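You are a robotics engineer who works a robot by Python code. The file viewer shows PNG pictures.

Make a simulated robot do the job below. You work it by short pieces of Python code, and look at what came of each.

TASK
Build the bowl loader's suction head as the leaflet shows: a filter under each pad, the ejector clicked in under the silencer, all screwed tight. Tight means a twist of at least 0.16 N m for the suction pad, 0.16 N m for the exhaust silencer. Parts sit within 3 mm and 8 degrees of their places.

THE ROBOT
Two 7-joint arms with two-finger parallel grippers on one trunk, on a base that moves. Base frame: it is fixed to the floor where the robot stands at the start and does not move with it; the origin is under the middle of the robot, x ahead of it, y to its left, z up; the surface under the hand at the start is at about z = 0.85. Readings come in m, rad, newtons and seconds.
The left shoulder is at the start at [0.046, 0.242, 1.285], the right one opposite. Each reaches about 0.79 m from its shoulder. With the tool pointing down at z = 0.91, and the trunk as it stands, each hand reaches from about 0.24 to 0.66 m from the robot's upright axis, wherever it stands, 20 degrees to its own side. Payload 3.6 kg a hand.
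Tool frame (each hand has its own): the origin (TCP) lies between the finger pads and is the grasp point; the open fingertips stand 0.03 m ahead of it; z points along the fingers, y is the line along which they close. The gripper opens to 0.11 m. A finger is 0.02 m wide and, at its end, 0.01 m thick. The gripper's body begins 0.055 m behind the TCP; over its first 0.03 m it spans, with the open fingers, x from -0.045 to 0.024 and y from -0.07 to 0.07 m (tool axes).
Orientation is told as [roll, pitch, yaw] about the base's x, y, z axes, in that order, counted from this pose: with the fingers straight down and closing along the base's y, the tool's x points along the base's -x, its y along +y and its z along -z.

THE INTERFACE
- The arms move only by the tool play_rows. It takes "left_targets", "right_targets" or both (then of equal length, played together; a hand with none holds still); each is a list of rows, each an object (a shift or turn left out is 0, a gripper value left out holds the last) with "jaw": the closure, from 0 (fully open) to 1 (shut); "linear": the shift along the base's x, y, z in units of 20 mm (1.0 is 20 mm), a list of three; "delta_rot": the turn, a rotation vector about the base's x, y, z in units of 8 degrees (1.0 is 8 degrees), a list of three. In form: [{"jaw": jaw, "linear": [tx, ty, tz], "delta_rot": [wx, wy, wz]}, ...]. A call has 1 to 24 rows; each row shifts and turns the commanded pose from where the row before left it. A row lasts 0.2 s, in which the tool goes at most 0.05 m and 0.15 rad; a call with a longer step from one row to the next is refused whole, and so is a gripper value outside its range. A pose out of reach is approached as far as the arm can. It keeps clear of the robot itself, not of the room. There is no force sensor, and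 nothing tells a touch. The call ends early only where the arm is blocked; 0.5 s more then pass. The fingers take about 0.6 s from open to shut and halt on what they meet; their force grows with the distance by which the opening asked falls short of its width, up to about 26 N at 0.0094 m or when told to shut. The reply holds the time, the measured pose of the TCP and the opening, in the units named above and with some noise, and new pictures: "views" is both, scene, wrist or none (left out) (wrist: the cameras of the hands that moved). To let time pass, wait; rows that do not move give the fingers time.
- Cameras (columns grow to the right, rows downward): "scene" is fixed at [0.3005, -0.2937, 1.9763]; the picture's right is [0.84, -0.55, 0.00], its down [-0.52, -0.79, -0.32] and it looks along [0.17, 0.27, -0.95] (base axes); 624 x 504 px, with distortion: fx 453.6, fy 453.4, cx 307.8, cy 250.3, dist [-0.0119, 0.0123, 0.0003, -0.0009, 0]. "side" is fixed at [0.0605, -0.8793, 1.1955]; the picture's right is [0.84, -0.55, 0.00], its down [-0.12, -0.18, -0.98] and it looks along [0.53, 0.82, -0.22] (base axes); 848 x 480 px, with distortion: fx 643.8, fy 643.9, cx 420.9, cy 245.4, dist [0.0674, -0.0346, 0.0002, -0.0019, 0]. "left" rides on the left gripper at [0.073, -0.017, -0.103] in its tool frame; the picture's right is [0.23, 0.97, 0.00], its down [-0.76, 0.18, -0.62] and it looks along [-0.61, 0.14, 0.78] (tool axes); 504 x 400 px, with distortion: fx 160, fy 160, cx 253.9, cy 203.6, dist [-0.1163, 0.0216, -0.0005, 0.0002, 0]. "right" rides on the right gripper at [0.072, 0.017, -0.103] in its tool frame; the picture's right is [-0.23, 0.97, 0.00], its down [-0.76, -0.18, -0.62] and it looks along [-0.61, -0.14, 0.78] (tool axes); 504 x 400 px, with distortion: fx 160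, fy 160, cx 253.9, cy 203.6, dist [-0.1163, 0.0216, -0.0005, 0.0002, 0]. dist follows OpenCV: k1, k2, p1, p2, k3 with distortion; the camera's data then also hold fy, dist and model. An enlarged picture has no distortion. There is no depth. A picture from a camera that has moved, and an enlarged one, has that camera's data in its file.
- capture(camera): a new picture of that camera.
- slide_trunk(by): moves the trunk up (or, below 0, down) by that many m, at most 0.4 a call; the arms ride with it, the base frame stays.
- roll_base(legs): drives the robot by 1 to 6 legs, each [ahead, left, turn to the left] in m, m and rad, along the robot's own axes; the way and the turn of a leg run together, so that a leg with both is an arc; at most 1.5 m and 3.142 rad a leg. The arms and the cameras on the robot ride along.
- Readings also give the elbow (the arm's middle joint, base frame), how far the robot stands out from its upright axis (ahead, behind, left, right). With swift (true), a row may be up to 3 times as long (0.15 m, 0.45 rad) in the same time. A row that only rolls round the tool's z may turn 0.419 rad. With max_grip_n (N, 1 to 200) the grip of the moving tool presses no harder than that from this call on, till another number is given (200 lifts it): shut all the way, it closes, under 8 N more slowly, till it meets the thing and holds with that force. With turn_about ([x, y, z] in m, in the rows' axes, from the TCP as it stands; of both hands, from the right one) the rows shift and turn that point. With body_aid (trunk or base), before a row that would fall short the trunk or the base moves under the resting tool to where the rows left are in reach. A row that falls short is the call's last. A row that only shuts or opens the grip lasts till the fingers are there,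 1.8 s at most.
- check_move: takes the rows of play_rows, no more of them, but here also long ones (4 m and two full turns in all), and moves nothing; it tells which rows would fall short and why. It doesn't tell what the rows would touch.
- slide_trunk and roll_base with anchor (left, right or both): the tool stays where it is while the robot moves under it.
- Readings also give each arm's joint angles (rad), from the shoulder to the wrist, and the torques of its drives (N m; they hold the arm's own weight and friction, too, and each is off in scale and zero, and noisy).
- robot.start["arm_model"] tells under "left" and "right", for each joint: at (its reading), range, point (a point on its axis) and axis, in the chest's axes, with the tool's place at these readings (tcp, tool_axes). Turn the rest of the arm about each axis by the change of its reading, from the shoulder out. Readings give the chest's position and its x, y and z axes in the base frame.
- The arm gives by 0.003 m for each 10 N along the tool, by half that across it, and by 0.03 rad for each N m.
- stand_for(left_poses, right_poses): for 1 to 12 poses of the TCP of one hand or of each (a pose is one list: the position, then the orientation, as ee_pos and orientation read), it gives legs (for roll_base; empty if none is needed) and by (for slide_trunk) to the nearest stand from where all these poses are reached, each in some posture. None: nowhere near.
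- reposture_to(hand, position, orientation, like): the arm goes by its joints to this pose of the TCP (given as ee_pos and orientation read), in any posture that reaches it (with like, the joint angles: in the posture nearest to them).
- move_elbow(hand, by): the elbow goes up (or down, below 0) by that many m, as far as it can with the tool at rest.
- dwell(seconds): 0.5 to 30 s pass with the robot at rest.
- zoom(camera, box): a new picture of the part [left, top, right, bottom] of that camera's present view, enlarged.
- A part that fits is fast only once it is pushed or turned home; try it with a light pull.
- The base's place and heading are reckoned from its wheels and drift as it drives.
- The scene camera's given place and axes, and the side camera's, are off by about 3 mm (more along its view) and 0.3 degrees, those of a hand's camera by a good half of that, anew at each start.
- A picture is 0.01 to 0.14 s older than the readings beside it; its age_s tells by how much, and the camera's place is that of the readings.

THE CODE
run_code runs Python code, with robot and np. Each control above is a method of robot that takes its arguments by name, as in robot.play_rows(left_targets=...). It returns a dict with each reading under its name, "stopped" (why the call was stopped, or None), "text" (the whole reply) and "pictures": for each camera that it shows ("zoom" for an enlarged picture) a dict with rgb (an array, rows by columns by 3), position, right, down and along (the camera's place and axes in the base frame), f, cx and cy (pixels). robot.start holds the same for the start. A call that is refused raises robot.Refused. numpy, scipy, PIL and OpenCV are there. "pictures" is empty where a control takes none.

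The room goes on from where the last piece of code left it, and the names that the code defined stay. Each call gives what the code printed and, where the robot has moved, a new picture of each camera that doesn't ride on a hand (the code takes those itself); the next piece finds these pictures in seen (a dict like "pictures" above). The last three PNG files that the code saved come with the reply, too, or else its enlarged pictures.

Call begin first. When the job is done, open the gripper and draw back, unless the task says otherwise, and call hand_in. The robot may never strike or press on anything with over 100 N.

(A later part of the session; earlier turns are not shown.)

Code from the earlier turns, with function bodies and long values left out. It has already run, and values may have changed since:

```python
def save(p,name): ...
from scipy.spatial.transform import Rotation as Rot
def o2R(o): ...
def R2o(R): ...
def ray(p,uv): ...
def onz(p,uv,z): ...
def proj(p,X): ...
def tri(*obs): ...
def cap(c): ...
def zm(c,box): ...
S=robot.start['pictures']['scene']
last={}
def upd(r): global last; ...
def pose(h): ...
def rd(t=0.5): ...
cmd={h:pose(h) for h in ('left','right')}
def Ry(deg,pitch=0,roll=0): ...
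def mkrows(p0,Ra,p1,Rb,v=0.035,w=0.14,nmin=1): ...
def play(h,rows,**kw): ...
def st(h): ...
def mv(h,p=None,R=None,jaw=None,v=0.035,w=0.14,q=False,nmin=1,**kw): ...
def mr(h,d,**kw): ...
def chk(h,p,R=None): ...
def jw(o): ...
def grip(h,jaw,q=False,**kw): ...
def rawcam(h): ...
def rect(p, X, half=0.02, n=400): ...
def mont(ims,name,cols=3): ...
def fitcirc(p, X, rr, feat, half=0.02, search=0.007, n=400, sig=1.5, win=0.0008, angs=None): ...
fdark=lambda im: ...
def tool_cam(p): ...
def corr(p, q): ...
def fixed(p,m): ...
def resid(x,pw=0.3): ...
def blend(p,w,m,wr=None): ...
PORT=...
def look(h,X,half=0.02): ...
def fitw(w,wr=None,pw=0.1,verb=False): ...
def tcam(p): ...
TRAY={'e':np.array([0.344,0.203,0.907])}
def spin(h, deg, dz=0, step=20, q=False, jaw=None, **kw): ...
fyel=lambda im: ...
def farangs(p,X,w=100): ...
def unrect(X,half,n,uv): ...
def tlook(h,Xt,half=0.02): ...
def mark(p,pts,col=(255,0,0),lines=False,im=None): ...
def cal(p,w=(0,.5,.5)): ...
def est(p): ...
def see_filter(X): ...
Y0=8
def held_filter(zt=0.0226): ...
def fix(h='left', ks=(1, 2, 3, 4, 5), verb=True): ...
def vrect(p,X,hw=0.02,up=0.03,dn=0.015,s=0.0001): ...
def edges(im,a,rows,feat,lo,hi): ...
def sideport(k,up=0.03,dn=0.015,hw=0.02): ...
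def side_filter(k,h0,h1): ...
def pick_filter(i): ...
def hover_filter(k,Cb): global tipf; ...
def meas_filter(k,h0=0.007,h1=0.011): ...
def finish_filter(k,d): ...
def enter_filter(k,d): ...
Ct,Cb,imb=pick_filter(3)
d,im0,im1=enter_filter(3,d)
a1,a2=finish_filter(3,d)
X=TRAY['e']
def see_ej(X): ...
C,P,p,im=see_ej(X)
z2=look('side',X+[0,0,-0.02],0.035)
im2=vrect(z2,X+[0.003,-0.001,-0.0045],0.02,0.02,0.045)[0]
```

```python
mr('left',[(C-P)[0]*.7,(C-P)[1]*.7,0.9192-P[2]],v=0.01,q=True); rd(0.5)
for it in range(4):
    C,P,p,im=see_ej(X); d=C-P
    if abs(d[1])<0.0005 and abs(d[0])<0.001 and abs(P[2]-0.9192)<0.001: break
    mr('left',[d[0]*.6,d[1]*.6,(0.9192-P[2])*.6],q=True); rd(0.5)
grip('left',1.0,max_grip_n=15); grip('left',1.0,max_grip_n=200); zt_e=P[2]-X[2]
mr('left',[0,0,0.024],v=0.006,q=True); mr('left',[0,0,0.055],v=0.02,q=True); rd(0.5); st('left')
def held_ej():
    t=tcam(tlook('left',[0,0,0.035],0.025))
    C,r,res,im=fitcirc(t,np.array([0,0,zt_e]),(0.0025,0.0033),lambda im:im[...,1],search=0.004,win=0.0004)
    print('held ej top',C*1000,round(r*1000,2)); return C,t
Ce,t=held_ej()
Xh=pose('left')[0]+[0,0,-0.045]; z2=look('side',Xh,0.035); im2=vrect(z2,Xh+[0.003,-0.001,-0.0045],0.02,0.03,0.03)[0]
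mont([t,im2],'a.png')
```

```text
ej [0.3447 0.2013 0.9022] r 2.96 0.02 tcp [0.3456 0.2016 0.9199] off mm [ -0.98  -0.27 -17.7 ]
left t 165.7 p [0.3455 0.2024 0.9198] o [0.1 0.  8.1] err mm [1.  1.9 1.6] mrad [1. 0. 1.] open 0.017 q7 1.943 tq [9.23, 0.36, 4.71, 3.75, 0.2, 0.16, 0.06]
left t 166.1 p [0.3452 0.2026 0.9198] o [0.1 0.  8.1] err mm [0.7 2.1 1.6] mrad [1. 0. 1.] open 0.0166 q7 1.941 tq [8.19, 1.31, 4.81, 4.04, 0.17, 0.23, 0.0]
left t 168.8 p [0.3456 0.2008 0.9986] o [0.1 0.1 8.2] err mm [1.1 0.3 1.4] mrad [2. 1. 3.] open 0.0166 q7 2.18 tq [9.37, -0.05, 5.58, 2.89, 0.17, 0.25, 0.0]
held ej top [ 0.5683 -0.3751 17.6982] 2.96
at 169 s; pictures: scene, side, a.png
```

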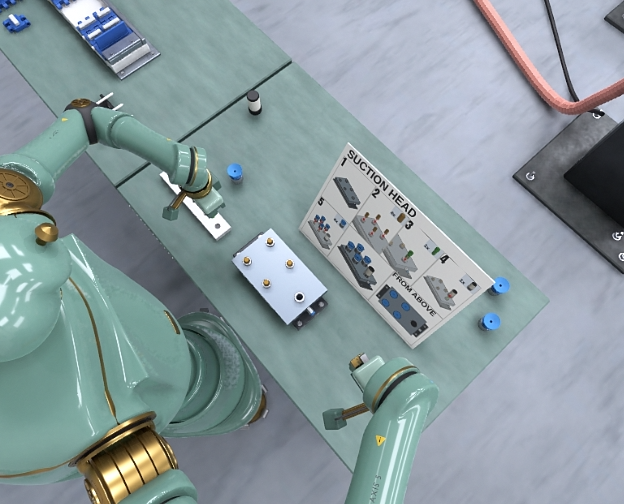

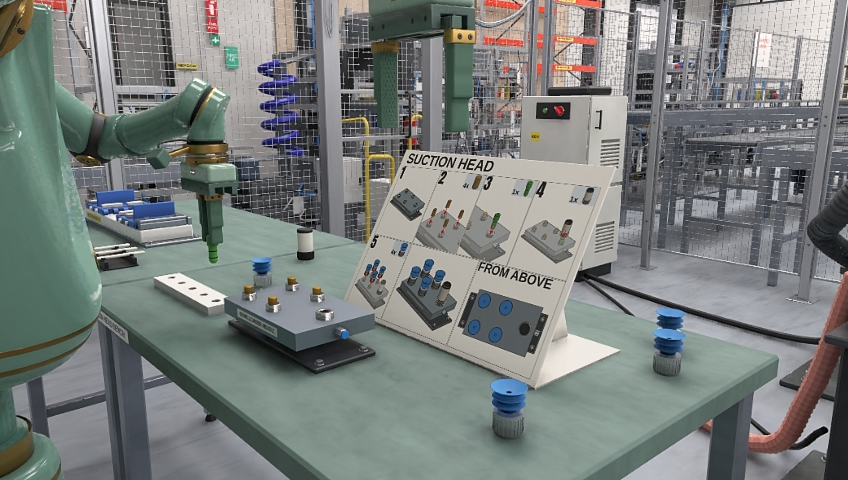

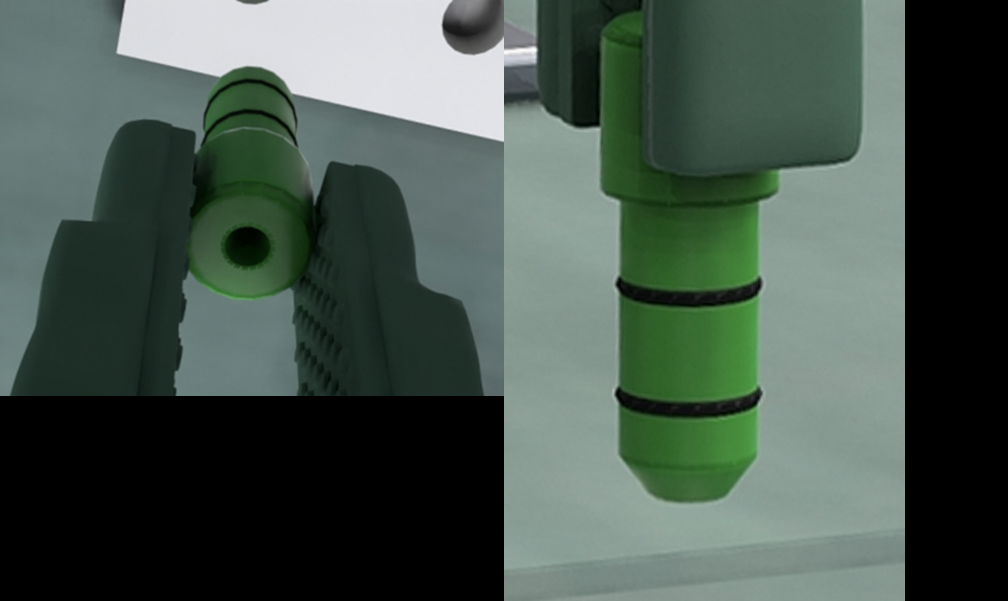

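```python
tipe=np.array([0.0006,-0.0004,0.0645]); k=5
mr('left',[0,0,0.012],q=True)
T=PORT[5]-(cmd['left'][1]@tipe)*[1,1,0]
mv('left',[T[0],T[1],1.01],q=True); mv('left',[T[0],T[1],0.985],v=0.008); rd(0.5)
def meas_ej(h0,h1):
    try: P,R=fix()
    except Exception as ex: print('nofix'); P,R=est(cal(look('left',PORT[5])))
    d=P+R@tipe-PORT[5]
    im,a,b,e=sideport(5,up=0.04); rows=np.where((b>h0)&(b<h1))[0]
    l,r=edges(im,a,rows,lambda im:im[...,1]-im[...,2],(-0.01,-0.004),(0.004,0.01)); s=(l+r)/2
    ty=R[:2,1]; dd=np.linalg.solve(np.array([ty,e[:2]]),[ty@d[:2],s])
    print('side',round(s*1000,2),round((r-l)*1000,1),'tip-port hand',np.round(d*1000,2),'with side',np.round(dd*1000,2)); return np.r_[(d[:2]+dd)/2,d[2]],im
d,im=meas_ej(0.011,0.013); p=look('left',PORT[5],0.02); mont([im,p],'a.png')
```

```text
left t 173.2 p [ 0.4143 -0.0843  0.9872] o [0.1 0.1 8.2] err mm [-0.6 -0.1  2.2] mrad [2. 1. 3.] open 0.0166 q7 2.251 tq [13.23, -6.55, 5.19, 4.26, 0.09, 0.3, -0.02]
fix [1, 3] shift [-0.05  0.09 -0.31 -0.7   0.05  0.51] rms 0.04 P [ 0.4151 -0.0837  0.987 ]
side -0.6 13.6 tip-port hand [0.16 0.58 7.27] with side [-0.44  0.49]
at 174 s; pictures: scene, side, a.png
```

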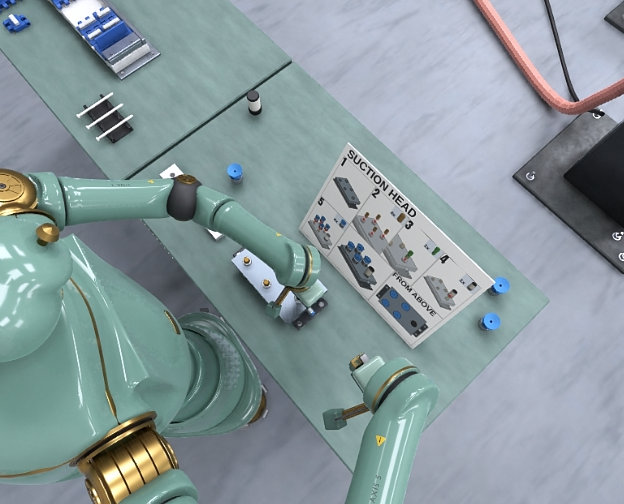

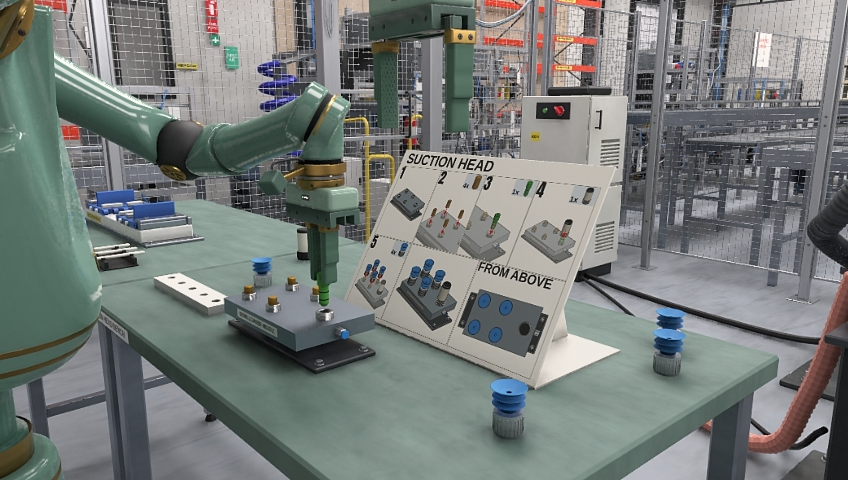

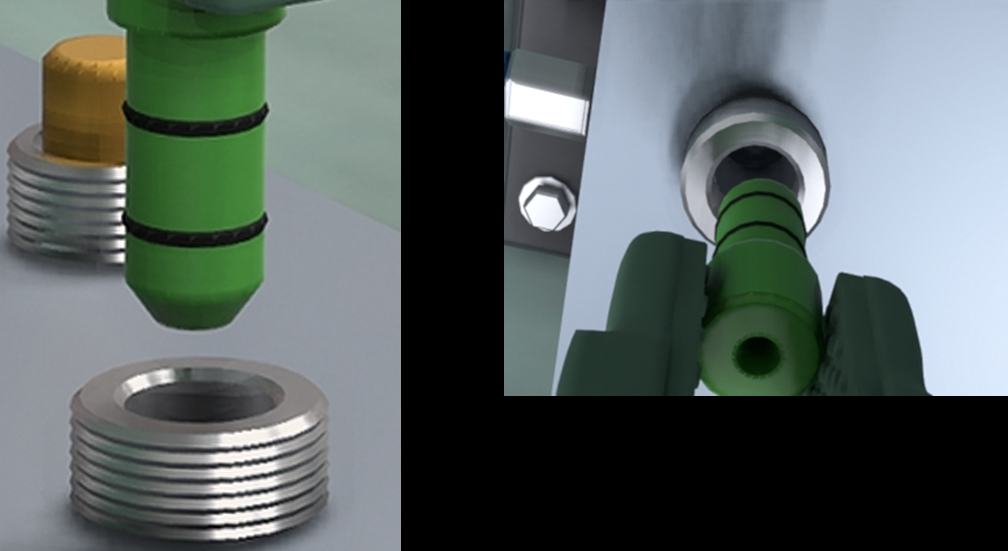

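```python
AM=robot.start['arm_model']
def fk(h,q,r=None):
    r=last if r is None else r
    m=AM[h]; Rr=np.eye(3); t=np.zeros(3); pts=[];axs=[]
    for i in range(7):
        p=Rr@np.array(m['point'][i])+t; a=Rr@np.array(m['axis'][i]); a/=np.linalg.norm(a); pts.append(p); axs.append(a)
        Q=Rot.from_rotvec(a*(q[i]-m['at'][i])).as_matrix(); Rr=Q@Rr; t=Q@(t-p)+p
    tcp=Rr@np.array(m['tcp'])+t
    A=np.array(r['chest axes']).T; c=np.array(r['chest position'])
    pts=np.array(pts)@A.T+c; axs=np.array(axs)@A.T; tcp=A@tcp+c
    J=np.vstack([np.cross(axs,tcp-pts).T,axs.T]); return tcp,J,pts
def tq(h,n=3):
    L=[]
    for i in range(n): rd(0.5); L.append(last[h+'_joint torques'])
    return np.mean(L,0)
SIG=np.array([0.6,0.6,0.3,0.3,0.1,0.08,0.04])
def wrench(h,t,t0):
    # force and twist that the tool puts on the world
    tcp,J,_=fk(h,last[h+'_joint angles']); A=J.T/SIG[:,None]
    reg=np.diag([1/20,1/20,1/50,1/0.5,1/0.5,1/1.]); return np.linalg.lstsq(np.vstack([A,reg]),np.r_[(np.array(t)-t0)/SIG,np.zeros(6)],rcond=None)[0]
print(fk('left',last['left_joint angles'])[0])
mr('left',[0.0002,-0.0004,-0.007],v=0.002); t0=tq('left'); d,im=meas_ej(0.005,0.007); ims=[im]
for dz in (0.007,0.007,0.005,0.004):
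    mr('left',[0,0,-dz],v=0.0015); t=tq('left'); w=wrench('left',t,t0); print('W',np.round(w,2)); ims.append(sideport(5,up=0.04)[0]); held_ej()
    if w[2]<-12: break
mont(ims,'a.png',cols=3)
```

```text
[ 0.4147 -0.0845  0.987 ]
left t 174.7 p [ 0.4165 -0.0839  0.9793] o [0.1 0.1 8.2] err mm [1.4 0.7 1.3] mrad [2. 2. 3.] open 0.0166 q7 2.227 tq [13.14, -6.68, 4.95, 4.49, 0.11, 0.32, 0.02]
fix [2, 3, 4] shift [ 0.47 -0.55 -0.18 -0.96 -0.5  -0.35] rms 0.01 P [ 0.4159 -0.0845  0.9804]
side 0.7 13.8 tip-port hand [ 0.95 -0.34  0.65] with side [ 0.59 -0.39]
left t 177.5 p [ 0.4169 -0.0836  0.9716] o [0.2 0.1 8.2] err mm [1.8 1.  0.6] mrad [4. 3. 3.] open 0.0166 q7 2.203 tq [13.27, -7.45, 4.99, 4.24, 0.1, 0.28, 0.04]
W [-0.37  0.15 -0.16 -0.01 -0.05 -0.01]
held ej top [ 0.5527 -0.3645 17.6982] 2.96
left t 180.3 p [ 0.4154 -0.0848  0.9658] o [0.1 0.1 8.3] err mm [ 0.3 -0.2  1.8] mrad [1. 1. 5.] open 0.0166 q7 2.18 tq [13.45, -7.52, 5.06, 4.33, 0.11, 0.28, 0.01]
W [-0.5   0.22 -0.18 -0.01 -0.06 -0.01]
held ej top [ 0.5168 -0.383  17.6982] 3.0
left t 182.9 p [ 0.4143 -0.0842  0.9586] o [0.1 0.1 8.1] err mm [-0.8  0.4 -0.4] mrad [2. 1. 2.] open 0.0166 q7 2.166 tq [13.95, -7.8, 4.86, 4.06, 0.28, 0.1, 0.07]
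W [-0.65 -0.32 -0.1   0.06 -0.11 -0.02]
held ej top [ 0.2907 -0.4214 17.6982] 3.2
left t 185.5 p [ 0.4143 -0.0851  0.9554] o [0.2 0.1 8.3] err mm [-0.8 -0.5  0.4] mrad [3. 2. 4.] open 0.0166 q7 2.154 tq [13.77, -7.79, 5.11, 4.21, 0.18, 0.31, -0.01]
W [-0.96 -0.05 -0.27  0.01 -0.16 -0.01]
held ej top [ 0.2883 -0.4111 17.6982] 3.19
at 187 s; pictures: scene, side, a.png
```

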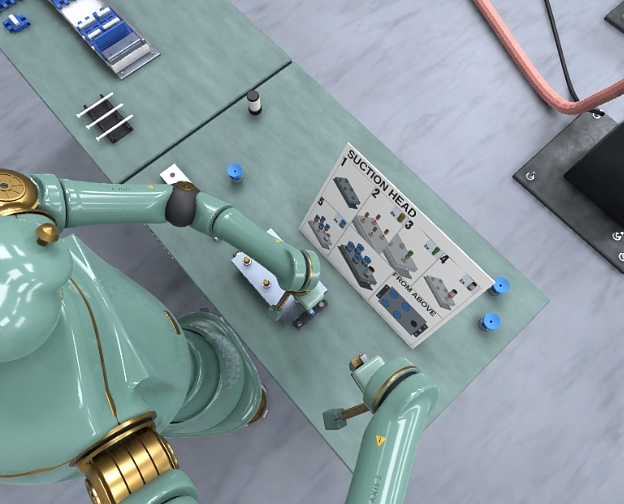

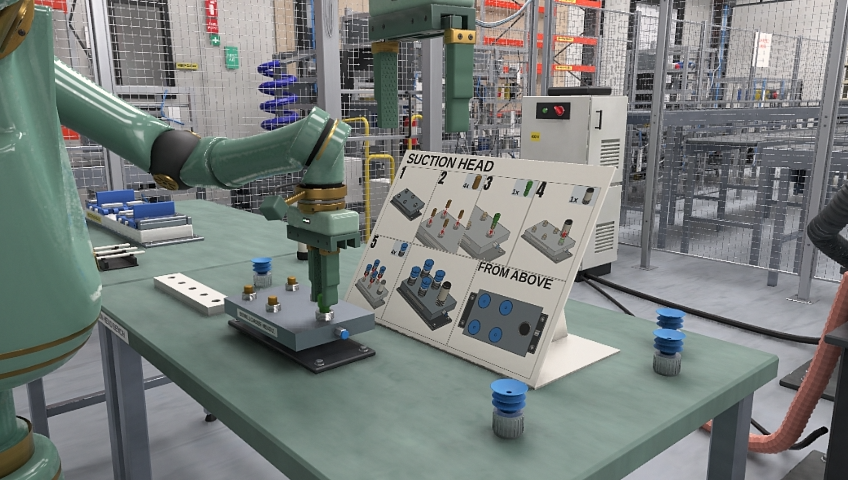

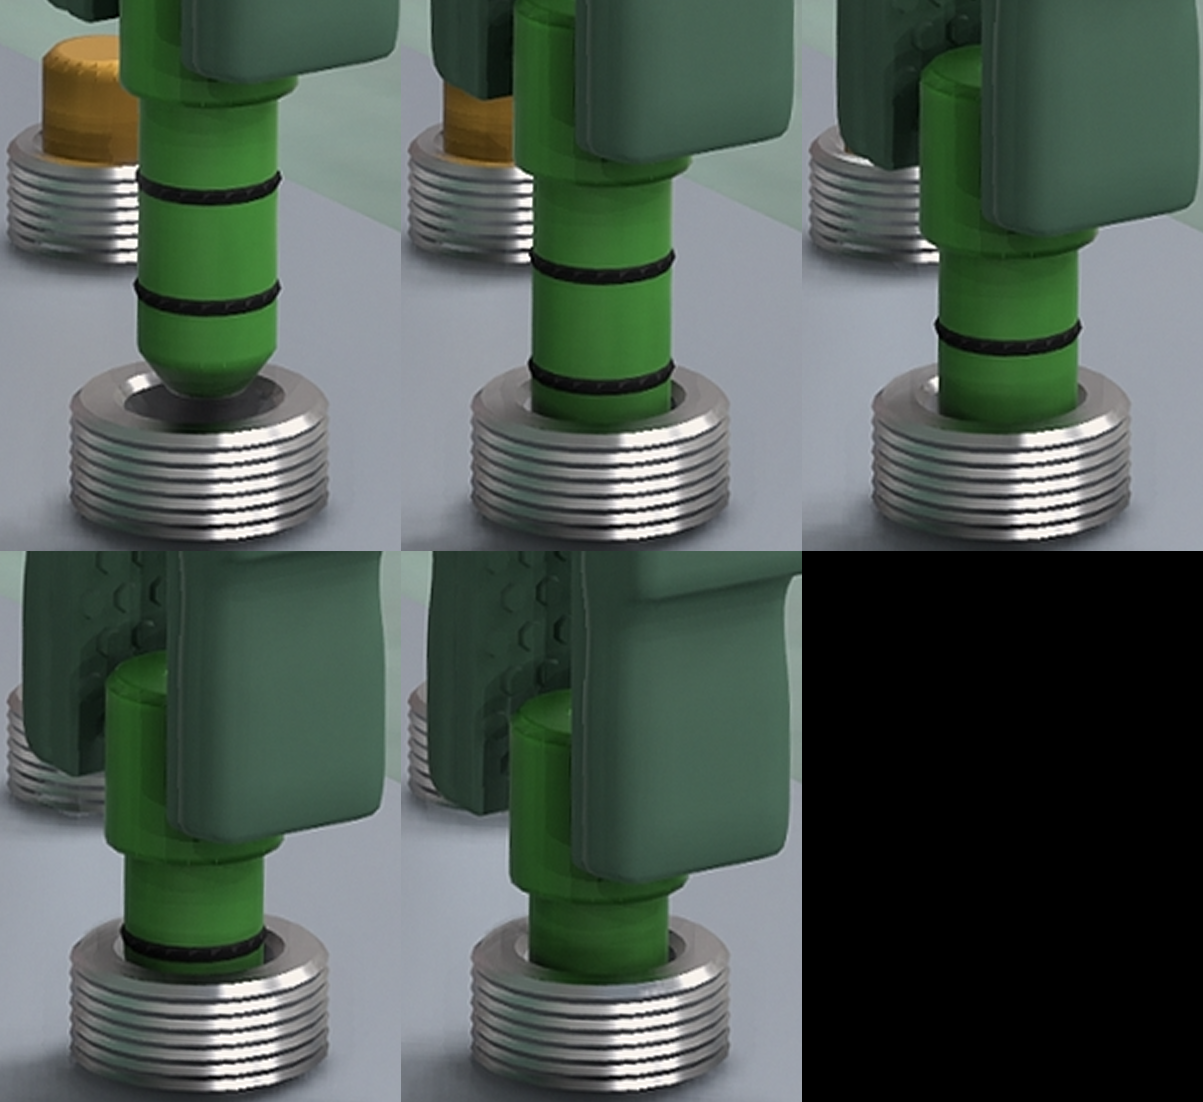

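```python
t0=tq('left'); ims=[]
for i in range(6):
    mr('left',[0,0,-0.0016],v=0.0008); t=tq('left',2); w=wrench('left',t,t0); print('W',np.round(w,2)); ims.append(sideport(5,up=0.025)[0]); held_ej()
    if w[2]<-25: break
mont(ims,'a.png',cols=3)
```

```text
left t 189.3 p [ 0.4153 -0.0843  0.9546] o [0.1 0.1 8.2] err mm [0.2 0.3 1.2] mrad [2. 1. 3.] open 0.0166 q7 2.15 tq [12.95, -7.01, 4.7, 4.52, 0.18, 0.28, 0.02]
W [ 0.11 -0.1  -0.01  0.02  0.02 -0.01]
held ej top [ 0.3079 -0.4411 17.6982] 3.17
left t 190.9 p [ 0.4168 -0.0845  0.9528] o [0.2 0.2 8.2] err mm [1.7 0.1 1. ] mrad [4. 4. 3.] open 0.0166 q7 2.142 tq [13.0, -7.71, 4.86, 4.6, 0.11, 0.29, 0.02]
W [-0.44  0.57  0.14 -0.08 -0.06 -0.01]
held ej top [ 0.3056 -0.4538 17.6982] 3.17
left t 192.5 p [ 0.4156 -0.0829  0.9522] o [0.1 0.1 8.2] err mm [0.5 1.7 2. ] mrad [2. 1. 3.] open 0.0166 q7 2.14 tq [12.84, -6.9, 4.72, 4.37, 0.13, 0.25, 0.01]
W [-0.11  0.28 -0.14 -0.01 -0.02 -0.01]
held ej top [ 0.2935 -0.4165 17.6982] 3.17
left t 194.4 p [ 0.4145 -0.0855  0.9495] o [0.1 0.1 8.2] err mm [-0.6 -0.9  0.9] mrad [2. 1. 3.] open 0.0166 q7 2.135 tq [12.9, -7.01, 4.47, 4.69, 0.19, 0.2, 0.07]
W [-0.36 -0.16  0.15  0.06 -0.06  0.  ]
held ej top [ 0.2932 -0.3987 17.6982] 3.17
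left t 195.8 p [ 0.4148 -0.0846  0.9501] o [0.1 0.1 8.2] err mm [-0.3 -0.   3.1] mrad [2. 1. 3.] open 0.0166 q7 2.129 tq [12.23, -7.37, 4.12, 3.32, -0.04, 0.56, 0.01]
W [ 1.6  -2.08 -3.53  0.08  0.01 -0.  ]
held ej top [ 0.3673 -0.3948 17.6982] 3.1
left t 197.3 p [ 0.4144 -0.0843  0.9504] o [0.  0.1 8.2] err mm [-0.7  0.3  5. ] mrad [-0.  1.  3.] open 0.0166 q7 2.128 tq [11.16, -7.22, 3.68, 2.8, -0.09, 0.53, -0.01]
W [ 1.77 -2.58 -6.3   0.09  0.03 -0.01]
held ej top [ 0.4702 -0.3374 17.6982] 3.02
at 198 s; pictures: scene, side, a.png
```

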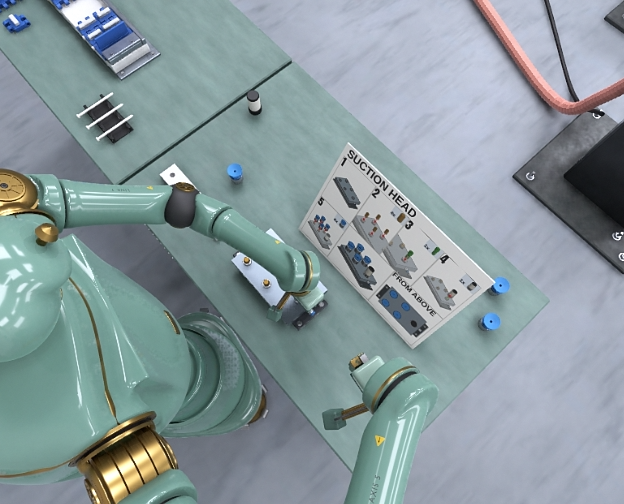

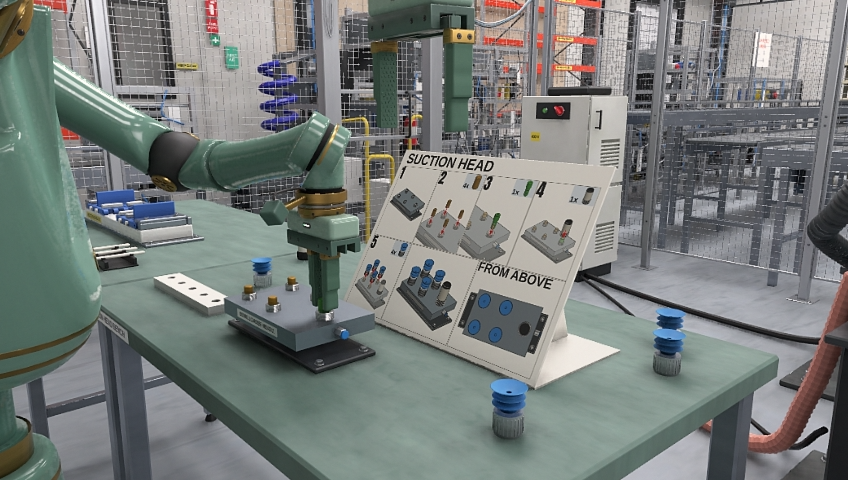

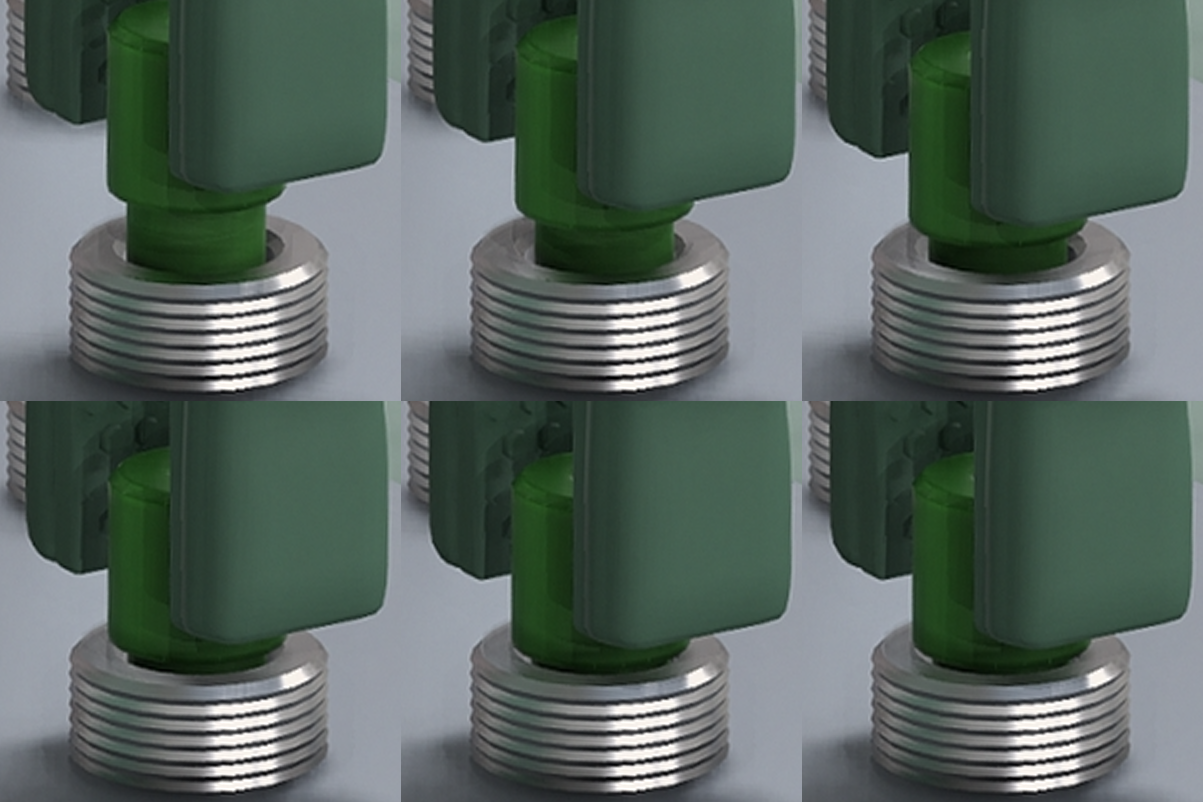

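```python
ims=[]
for i in range(6):
    mr('left',[0,0,-0.0015],v=0.0008); t=tq('left',2); w=wrench('left',t,t0); print('W',np.round(w,2)); ims.append(sideport(5,up=0.025)[0]); C,_=held_ej()
    if w[2]<-25 or C[0]<-0.0012: break
mont(ims,'a.png',cols=3)
```

```text
left t 198.9 p [ 0.4144 -0.0843  0.9504] o [0.  0.1 8.2] err mm [-0.7  0.3  6.5] mrad [-0.  1.  3.] open 0.0166 q7 2.126 tq [9.75, -6.57, 2.68, 1.97, -0.13, 0.69, -0.02]
W [  2.22  -3.58 -11.19   0.07   0.    -0.01]
held ej top [ 0.3034 -0.4089 17.6982] 3.16
left t 200.4 p [ 0.4144 -0.0843  0.9504] o [0.  0.1 8.2] err mm [-0.7  0.3  8. ] mrad [-0.  1.  3.] open 0.0166 q7 2.126 tq [8.69, -6.27, 2.31, 1.65, -0.09, 0.73, 0.0]
W [  2.34  -4.15 -13.56   0.07   0.    -0.02]
held ej top [ 0.3598 -0.3605 17.6982] 3.1
left t 201.9 p [ 0.4144 -0.0843  0.9504] o [ 0.  -0.1  8.2] err mm [-0.7  0.3  9.5] mrad [ 0. -1.  3.] open 0.0166 q7 2.124 tq [8.21, -6.09, 1.98, 1.41, 0.09, 0.69, 0.02]
W [  2.22  -4.5  -15.62   0.05  -0.06  -0.01]
held ej top [ 0.4887 -0.3195 17.6982] 3.01
left t 203.5 p [ 0.4144 -0.0844  0.9503] o [ 0.1 -0.1  8.2] err mm [-0.7  0.2 10.9] mrad [ 2. -1.  3.] open 0.0166 q7 2.124 tq [6.35, -5.56, 0.97, 0.56, -0.12, 0.93, -0.01]
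W [  2.57  -5.51 -20.58  -0.01  -0.06  -0.02]
held ej top [ 0.4139 -0.3262 17.6982] 3.04
left t 205.1 p [ 0.4143 -0.0843  0.9497] o [ 0.  -0.1  8.3] err mm [-0.8  0.3 11.8] mrad [ 0. -2.  4.] open 0.0167 q7 2.122 tq [5.71, -4.87, 0.48, 0.7, 0.44, 0.75, 0.09]
W [  0.95  -4.42 -21.2    0.08   0.07  -0.01]
held ej top [ 0.0834 -0.2304 17.6982] 3.03
left t 206.7 p [ 0.4153 -0.0843  0.9477] o [ 0.1 -0.1  8.3] err mm [ 0.2  0.3 11.3] mrad [ 1. -1.  4.] open 0.0167 q7 2.115 tq [5.59, -5.38, 0.86, 0.83, 0.11, 1.01, 0.01]
W [  2.24  -5.92 -21.68   0.03   0.01  -0.  ]
held ej top [-0.9054 -0.0756 17.6982] 3.2
at 208 s; pictures: scene, side, a.png
```

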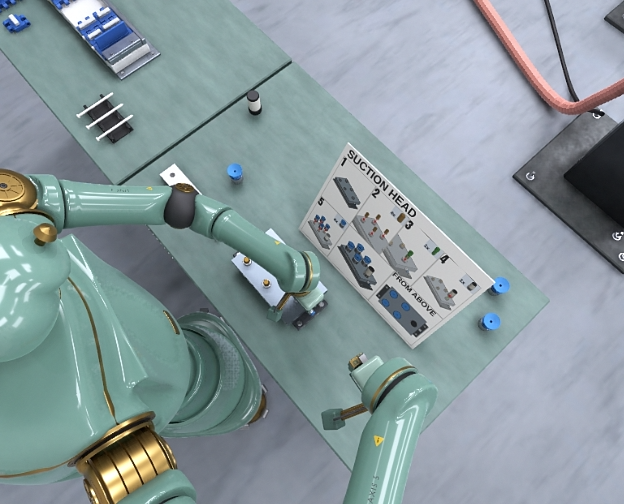

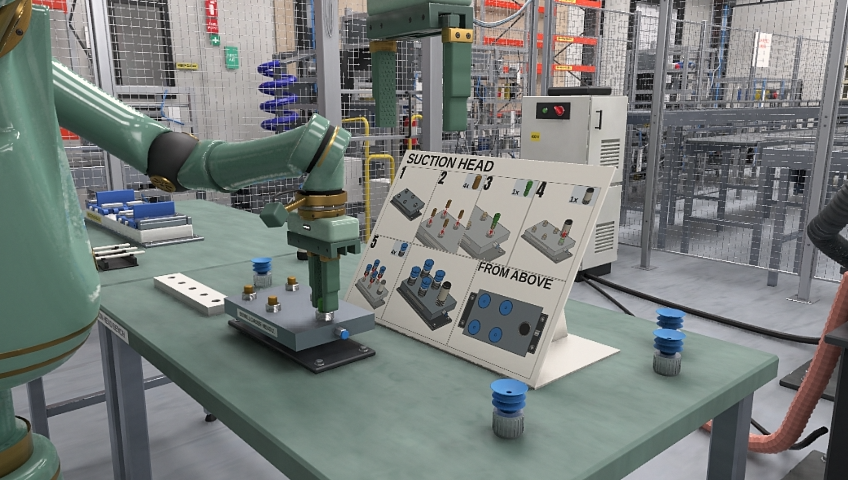

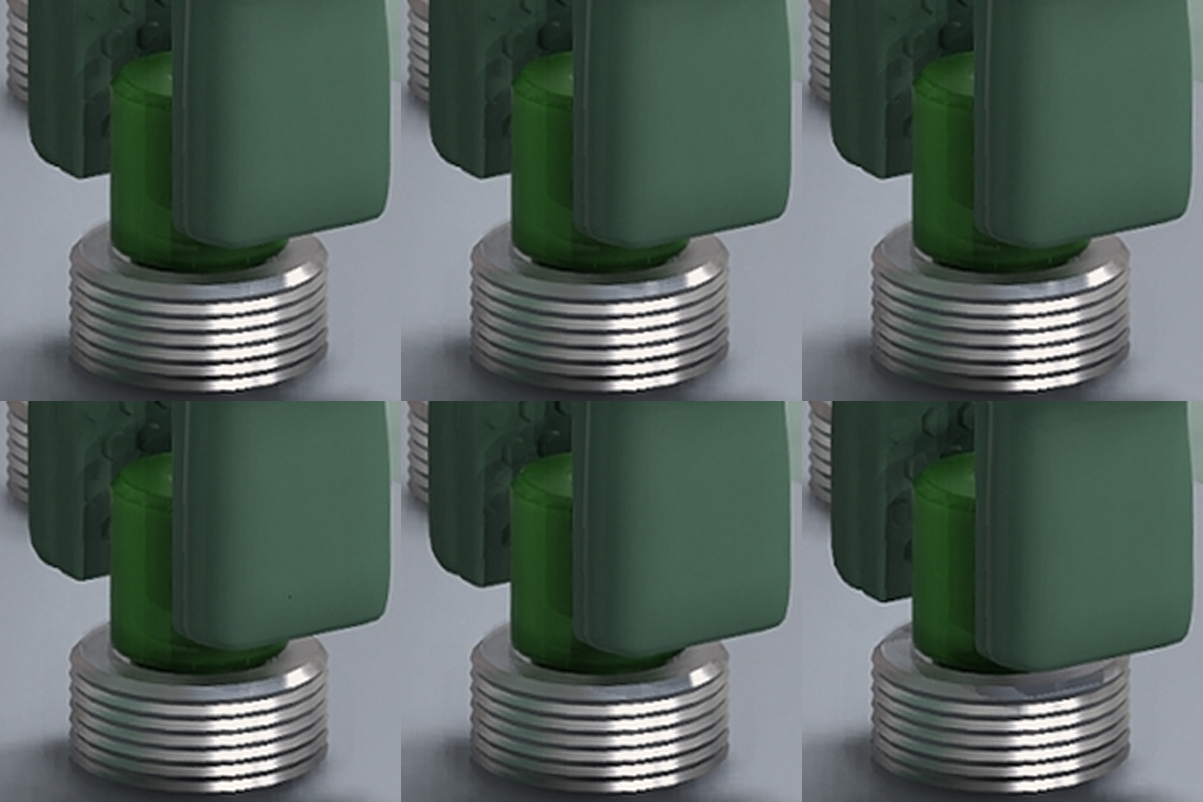

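```python
ims=[]
mr('left',[0,0,0.0095],v=0.002); t=tq('left',2); print('W',np.round(wrench('left',t,t0),2)); ims.append(sideport(5,up=0.025)[0])
for i in range(3):
    mr('left',[0,0,0.0013],v=0.0008); t=tq('left',2); w=wrench('left',t,t0); print('W',np.round(w,2)); ims.append(sideport(5,up=0.025)[0])
    if w[2]>5: break
mont(ims,'a.png',cols=4)
```

```text
left t 208.8 p [ 0.4153 -0.0842  0.9477] o [ 0.  -0.1  8.2] err mm [0.2 0.4 1.8] mrad [ 0. -1.  3.] open 0.0166 q7 2.122 tq [13.41, -7.29, 4.7, 4.71, 0.19, 0.24, 0.09]
W [ 1.52 -1.41 -0.76  0.17  0.04  0.01]
left t 210.4 p [ 0.4154 -0.0842  0.9477] o [ 0.  -0.1  8.2] err mm [0.3 0.4 0.5] mrad [ 0. -1.  3.] open 0.0166 q7 2.124 tq [14.96, -8.35, 6.06, 4.88, -0.08, 0.18, 0.01]
W [ 1.77 -1.01  5.62  0.19  0.02  0.01]
at 211 s; pictures: scene, side, a.png
```

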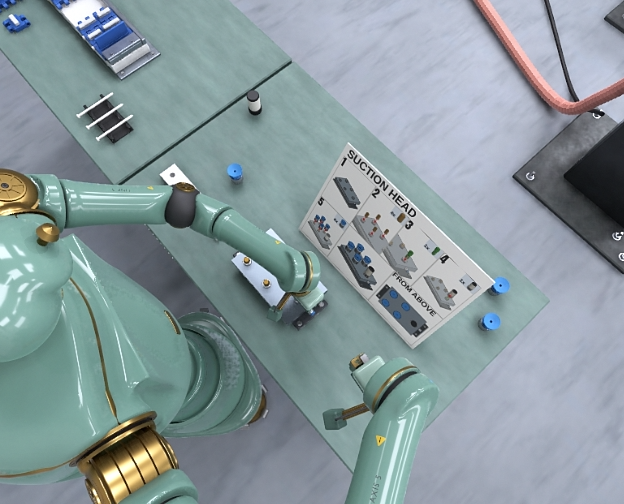

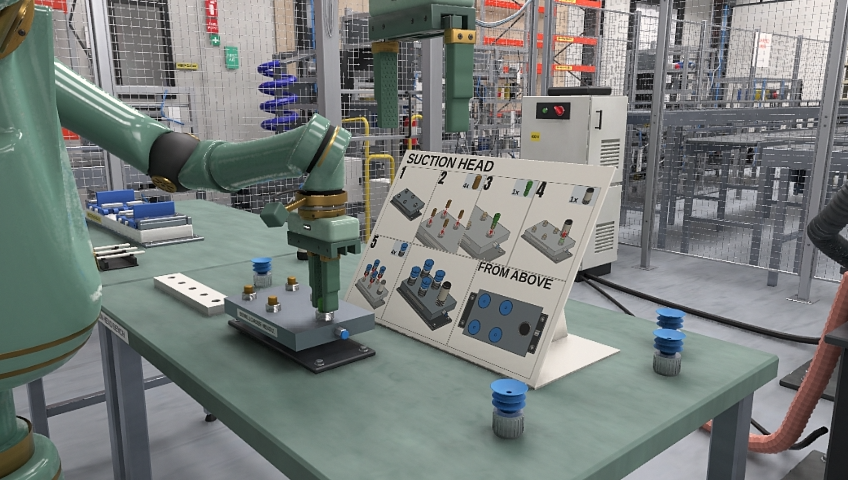

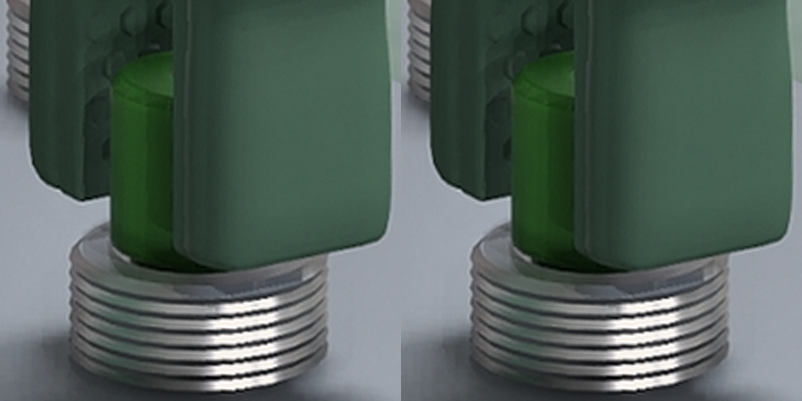

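```python
mr('left',[0,0,0.0014],v=0.0008); t=tq('left',2); w=wrench('left',t,t0); print('W',np.round(w,2)); ims=[sideport(5,up=0.025)[0]]
mr('left',[0,0,-0.0025],v=0.001); t=tq('left',2); w=wrench('left',t,t0); print('W',np.round(w,2))
grip('left',jw(0.036)); mr('left',[0,0,0.04],v=0.01); rd(0.5); ims.append(sideport(5,up=0.025)[0])
ims.append(look('left',PORT[5],0.02)); mont(ims,'a.png')
```

```text
left t 211.9 p [ 0.4154 -0.0843  0.9477] o [0.1 0.1 8.2] err mm [ 0.3  0.3 -0.9] mrad [2. 1. 3.] open 0.0166 q7 2.126 tq [17.04, -8.35, 6.8, 6.11, -0.23, 0.19, 0.02]
W [ 2.17 -0.69  8.1   0.03 -0.06 -0.  ]
left t 213.7 p [ 0.4153 -0.0842  0.9477] o [ 0.  -0.1  8.2] err mm [0.2 0.4 1.6] mrad [ 0. -1.  3.] open 0.0166 q7 2.126 tq [14.26, -8.12, 5.1, 4.5, 0.27, 0.17, -0.01]
W [-2.25  2.11  1.91 -0.13 -0.15  0.01]
left t 215.3 p [ 0.4137 -0.0844  0.9464] o [ 0.  -0.1  8.2] err mm [-1.4  0.2  0.3] mrad [ 0. -2.  3.] open 0.0356 q7 2.128 tq [13.68, -7.82, 4.73, 4.11, 0.28, 0.14, 0.04]
left t 216.6 p [ 0.4155 -0.0856  0.9882] o [ 0.  -0.1  8.2] err mm [ 0.4 -1.   2.1] mrad [ 0. -2.  3.] open 0.0356 q7 2.248 tq [13.6, -7.25, 5.05, 3.67, 0.28, 0.15, 0.02]
at 217 s; pictures: scene, side, a.png
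```

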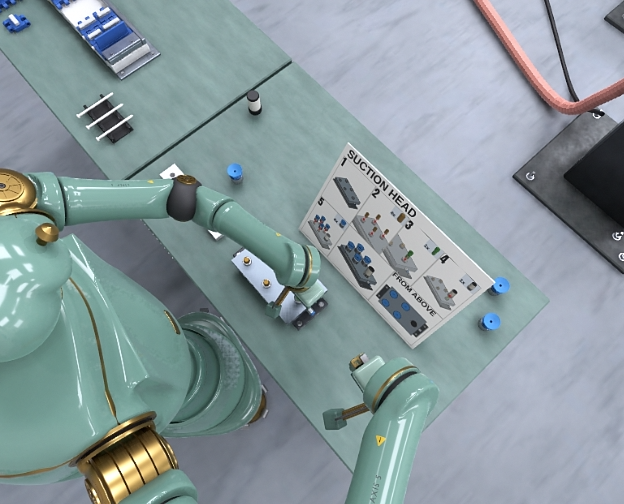

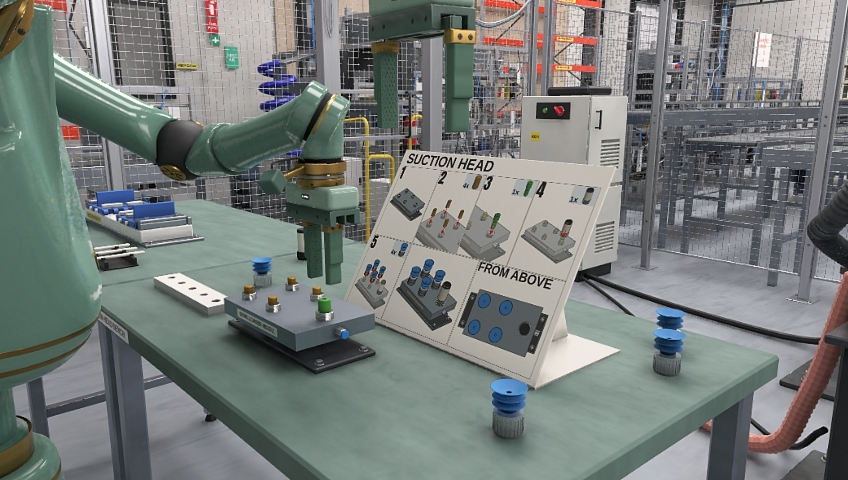

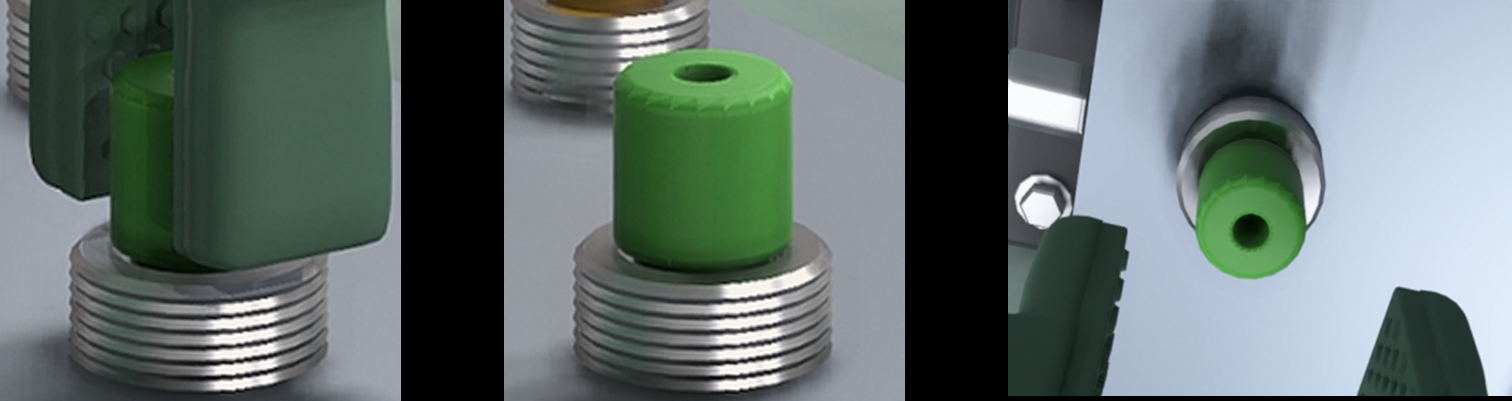

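```python
mv('left',[0.42,0.0,1.04],q=True); mv('left',[0.46,0.28,1.04],Ry(15))
chk('left',[0.618,0.465,0.92],Ry(25))
print(robot.stand_for(left_poses=[[0.618,0.465,0.92,0,0,0.4],[0.618,0.465,1.0,0,0,0.4]])['text'])
print(robot.stand_for(right_poses=[[0.77,-0.382,0.91,0,0,0],[0.77,-0.382,1.0,0,0,0]])['text'])
print(robot.stand_for(right_poses=[[0.847,-0.33,0.91,0,0,0],[0.847,-0.33,1.0,0,0,0]])['text'])
print(robot.stand_for(right_poses=[[0.49,-0.395,0.91,0,0,0]])['text'])
for n,uv in [('edgeL',(118,187)),('edgeM',(265,370)),('edgeR',(350,470)),('rightN',(400,455)),('cornerFR',(549,300)),('farL',(291,62))]: print(n,onz(S,uv,0.845))
pl=cap('left'); save(pl,'a.png')
```

```text
left t 220.3 p [0.4613 0.2781 1.0412] o [-0.1 -0.1 15.2] err mm [ 1.3 -1.9  1.2] mrad [-2. -1.  4.] open 0.0356 q7 1.939 tq [13.23, 0.93, 6.0, 2.89, 0.09, 0.16, 0.07]
left hand would fall short: row 3 (row 3: the arm is stretched; short by 0.038 m and 0.017 rad; the last pose is in reach with the trunk moved by -0.2 m; with body_aid the robot looks for a place from which the rows are in reach)
legs: [[0.15, 0.0, 0.0]]
by: -0.1
legs: [[0.15, -0.075, 0.0], [0.0, 0.0, 0.524]]
by: -0.1
legs: [[0.15, -0.225, 0.0], [0.0, 0.0, 1.047]]
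by: -0.1
legs: []
by: -0.1
edgeL [0.17   0.4688 0.845 ]
edgeM [ 0.256  -0.1725  0.845 ]
edgeR [ 0.3031 -0.4656  0.845 ]
rightN [ 0.4168 -0.5024  0.845 ]
cornerFR [ 0.9518 -0.4195  0.845 ]
farL [0.7991 0.5676 0.845 ]
at 220 s; pictures: scene, side, a.png
```

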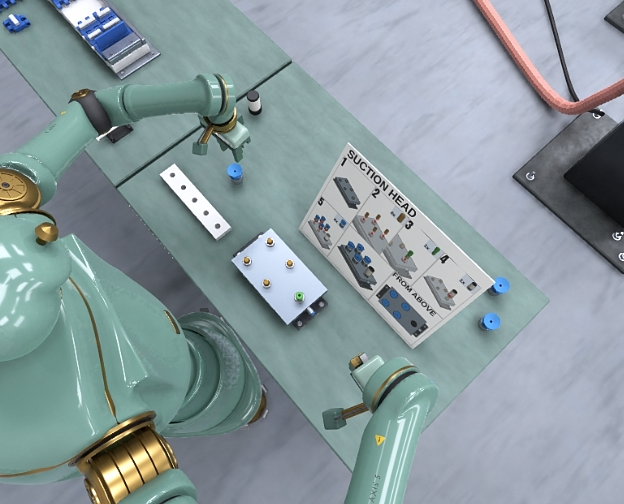

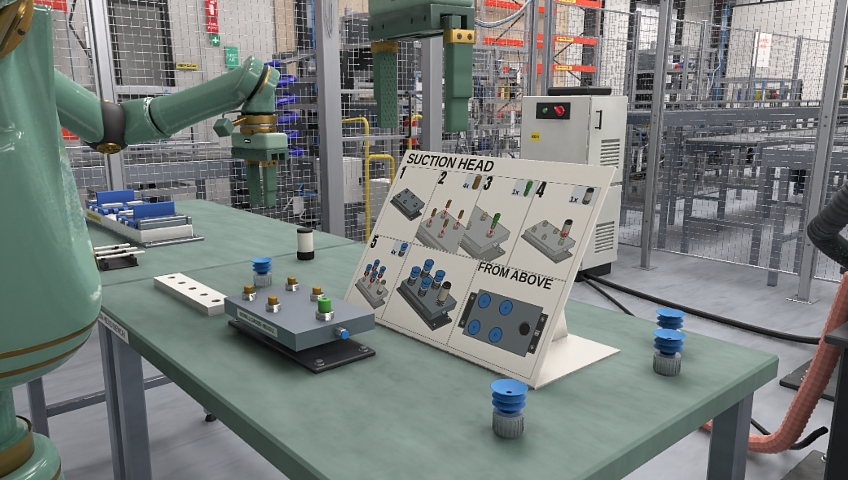

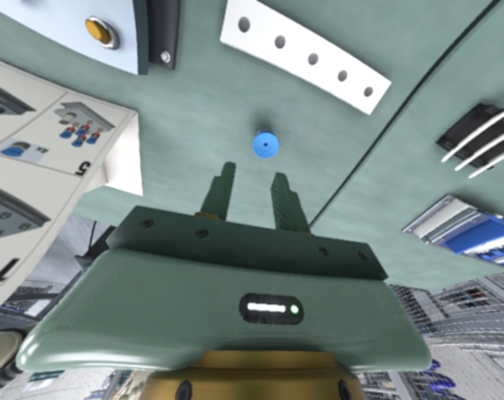

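```python
mv('left',[0.47,0.33,1.2],Ry(15))
def sync():
    for h in ('left','right'):
        P,R=pose(h); y=np.degrees(R2o(R)); cmd[h]=(P,Ry(y[2]) if max(abs(y[0]),abs(y[1]))<0.6 else R)
r=upd(robot.slide_trunk(by=-0.1)); print(r['text']); sync()
chk('left',[0.618,0.465,0.925],Ry(25))
```

```text
left t 221.9 p [0.4699 0.3287 1.1991] o [-0.1 -0.1 15.2] err mm [-0.1 -1.3 -0.9] mrad [-2. -1.  4.] open 0.0356 q7 1.915 tq [12.7, -3.1, 7.14, 0.13, 0.16, 0.24, 0.05]
t: 223.8
left_ee_pos: [0.4694, 0.33, 1.1034]
left_orientation: [0.0, 0.003, 0.265]
left_opening: 0.0356
left_joint angles: [2.005, 1.063, -1.604, 1.792, 2.525, -2.183, 1.777]
left_joint torques: [11.36, -5.29, 6.95, -1.36, 0.12, 0.3, -0.02]
left_elbow: [0.2429, 0.4987, 1.2379]
right_ee_pos: [0.3996, -0.3497, 1.1014]
right_orientation: [-0.002, -0.006, -0.004]
right_opening: 0.1098
right_joint angles: [2.665, 1.192, -2.327, 2.061, -1.843, 1.897, -3.005]
right_joint torques: [5.99, -5.28, 8.01, -3.36, -0.03, -0.02, -0.01]
right_elbow: [0.1677, -0.5239, 1.2808]
trunk travel left (down, up): [-0.3, 0.463]
robot x, y, heading: [0.0031, 0.0017, -0.002]
stands out: [0.521, 0.27, 0.567, 0.598]
chest position: [0.0535, 0.0003, 1.1894]
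chest axes: [[0.9894, 0.0, -0.1455], [0.0, 1.0, -0.0001], [0.1455, 0.0001, 0.9894]]
every row is in reach
at 224 s; pictures: scene, side
```

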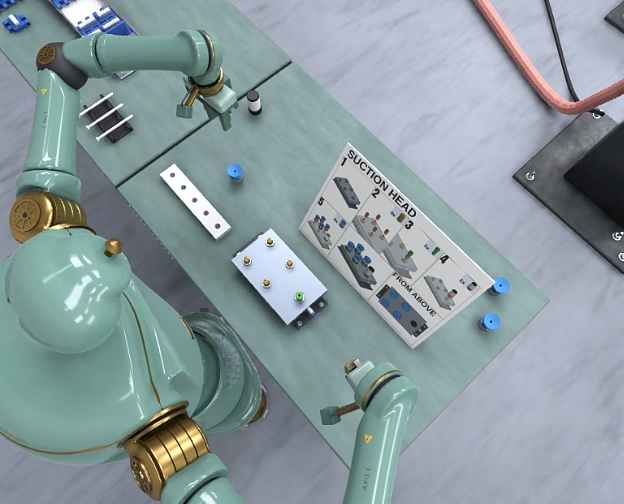

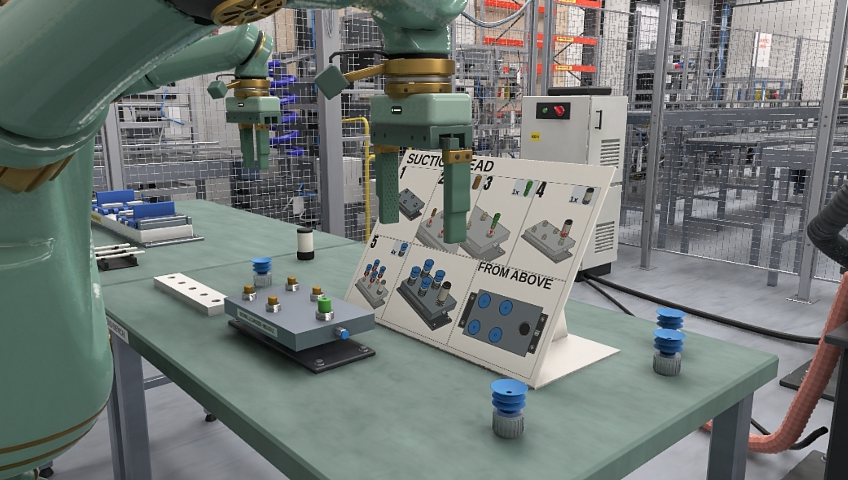

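```python
XS=np.array([0.618,0.465,0.92]); XA=np.array([0.458,0.297,0.905])
W=[]
for p,y in [([0.52,0.34,0.99],20),([0.60,0.46,0.99],25),([0.56,0.44,0.99],-50),([0.50,0.36,0.99],-130)]:
    mv('left',p,Ry(y),jaw=jw(0.07)); rd(0.6)
    W.append({'s':cal(look('left',XS-[0,0,0.02],0.045)),'a':cal(look('left',XA-[0,0,0.015],0.04))})
mont([w['s'] for w in W],'a.png',cols=2)
mont([rect(w[k],X,0.035,350) for k,X in (('s',XS),('a',XA)) for w in W],'b.png',cols=4)
```

```text
left t 225.1 p [0.5209 0.3398 0.9887] o [ 0.2  0.2 19.7] err mm [ 0.9 -0.2 -1.3] mrad [ 2.  4. -5.] open 0.0696 q7 1.581 tq [13.7, -2.13, 7.42, 0.17, 0.13, 0.32, 0.06]
left t 227.2 p [0.6002 0.4593 0.9882] o [ 0.1  0.1 24.6] err mm [ 0.2 -0.7 -1.8] mrad [ 0.  2. -6.] open 0.0696 q7 1.114 tq [16.38, -1.73, 4.86, 0.45, 0.13, 0.27, 0.07]
left t 230.1 p [0.56   0.4393 0.9889] o [ -0.2  -0.2 -50.2] err mm [ 0.  -0.7 -1.1] mrad [-4.  0. -4.] open 0.0696 q7 0.031 tq [14.25, -1.71, 6.6, 0.72, 0.22, 0.16, 0.04]
left t 233.3 p [0.5001 0.3588 0.9877] o [  -0.1   -0.2 -130. ] err mm [ 0.1 -1.2 -2.3] mrad [-2.  4. -0.] open 0.0696 q7 -0.942 tq [13.05, -0.71, 7.19, 0.71, 0.22, 0.13, 0.01]
at 234 s; pictures: scene, side, a.png, b.png
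```

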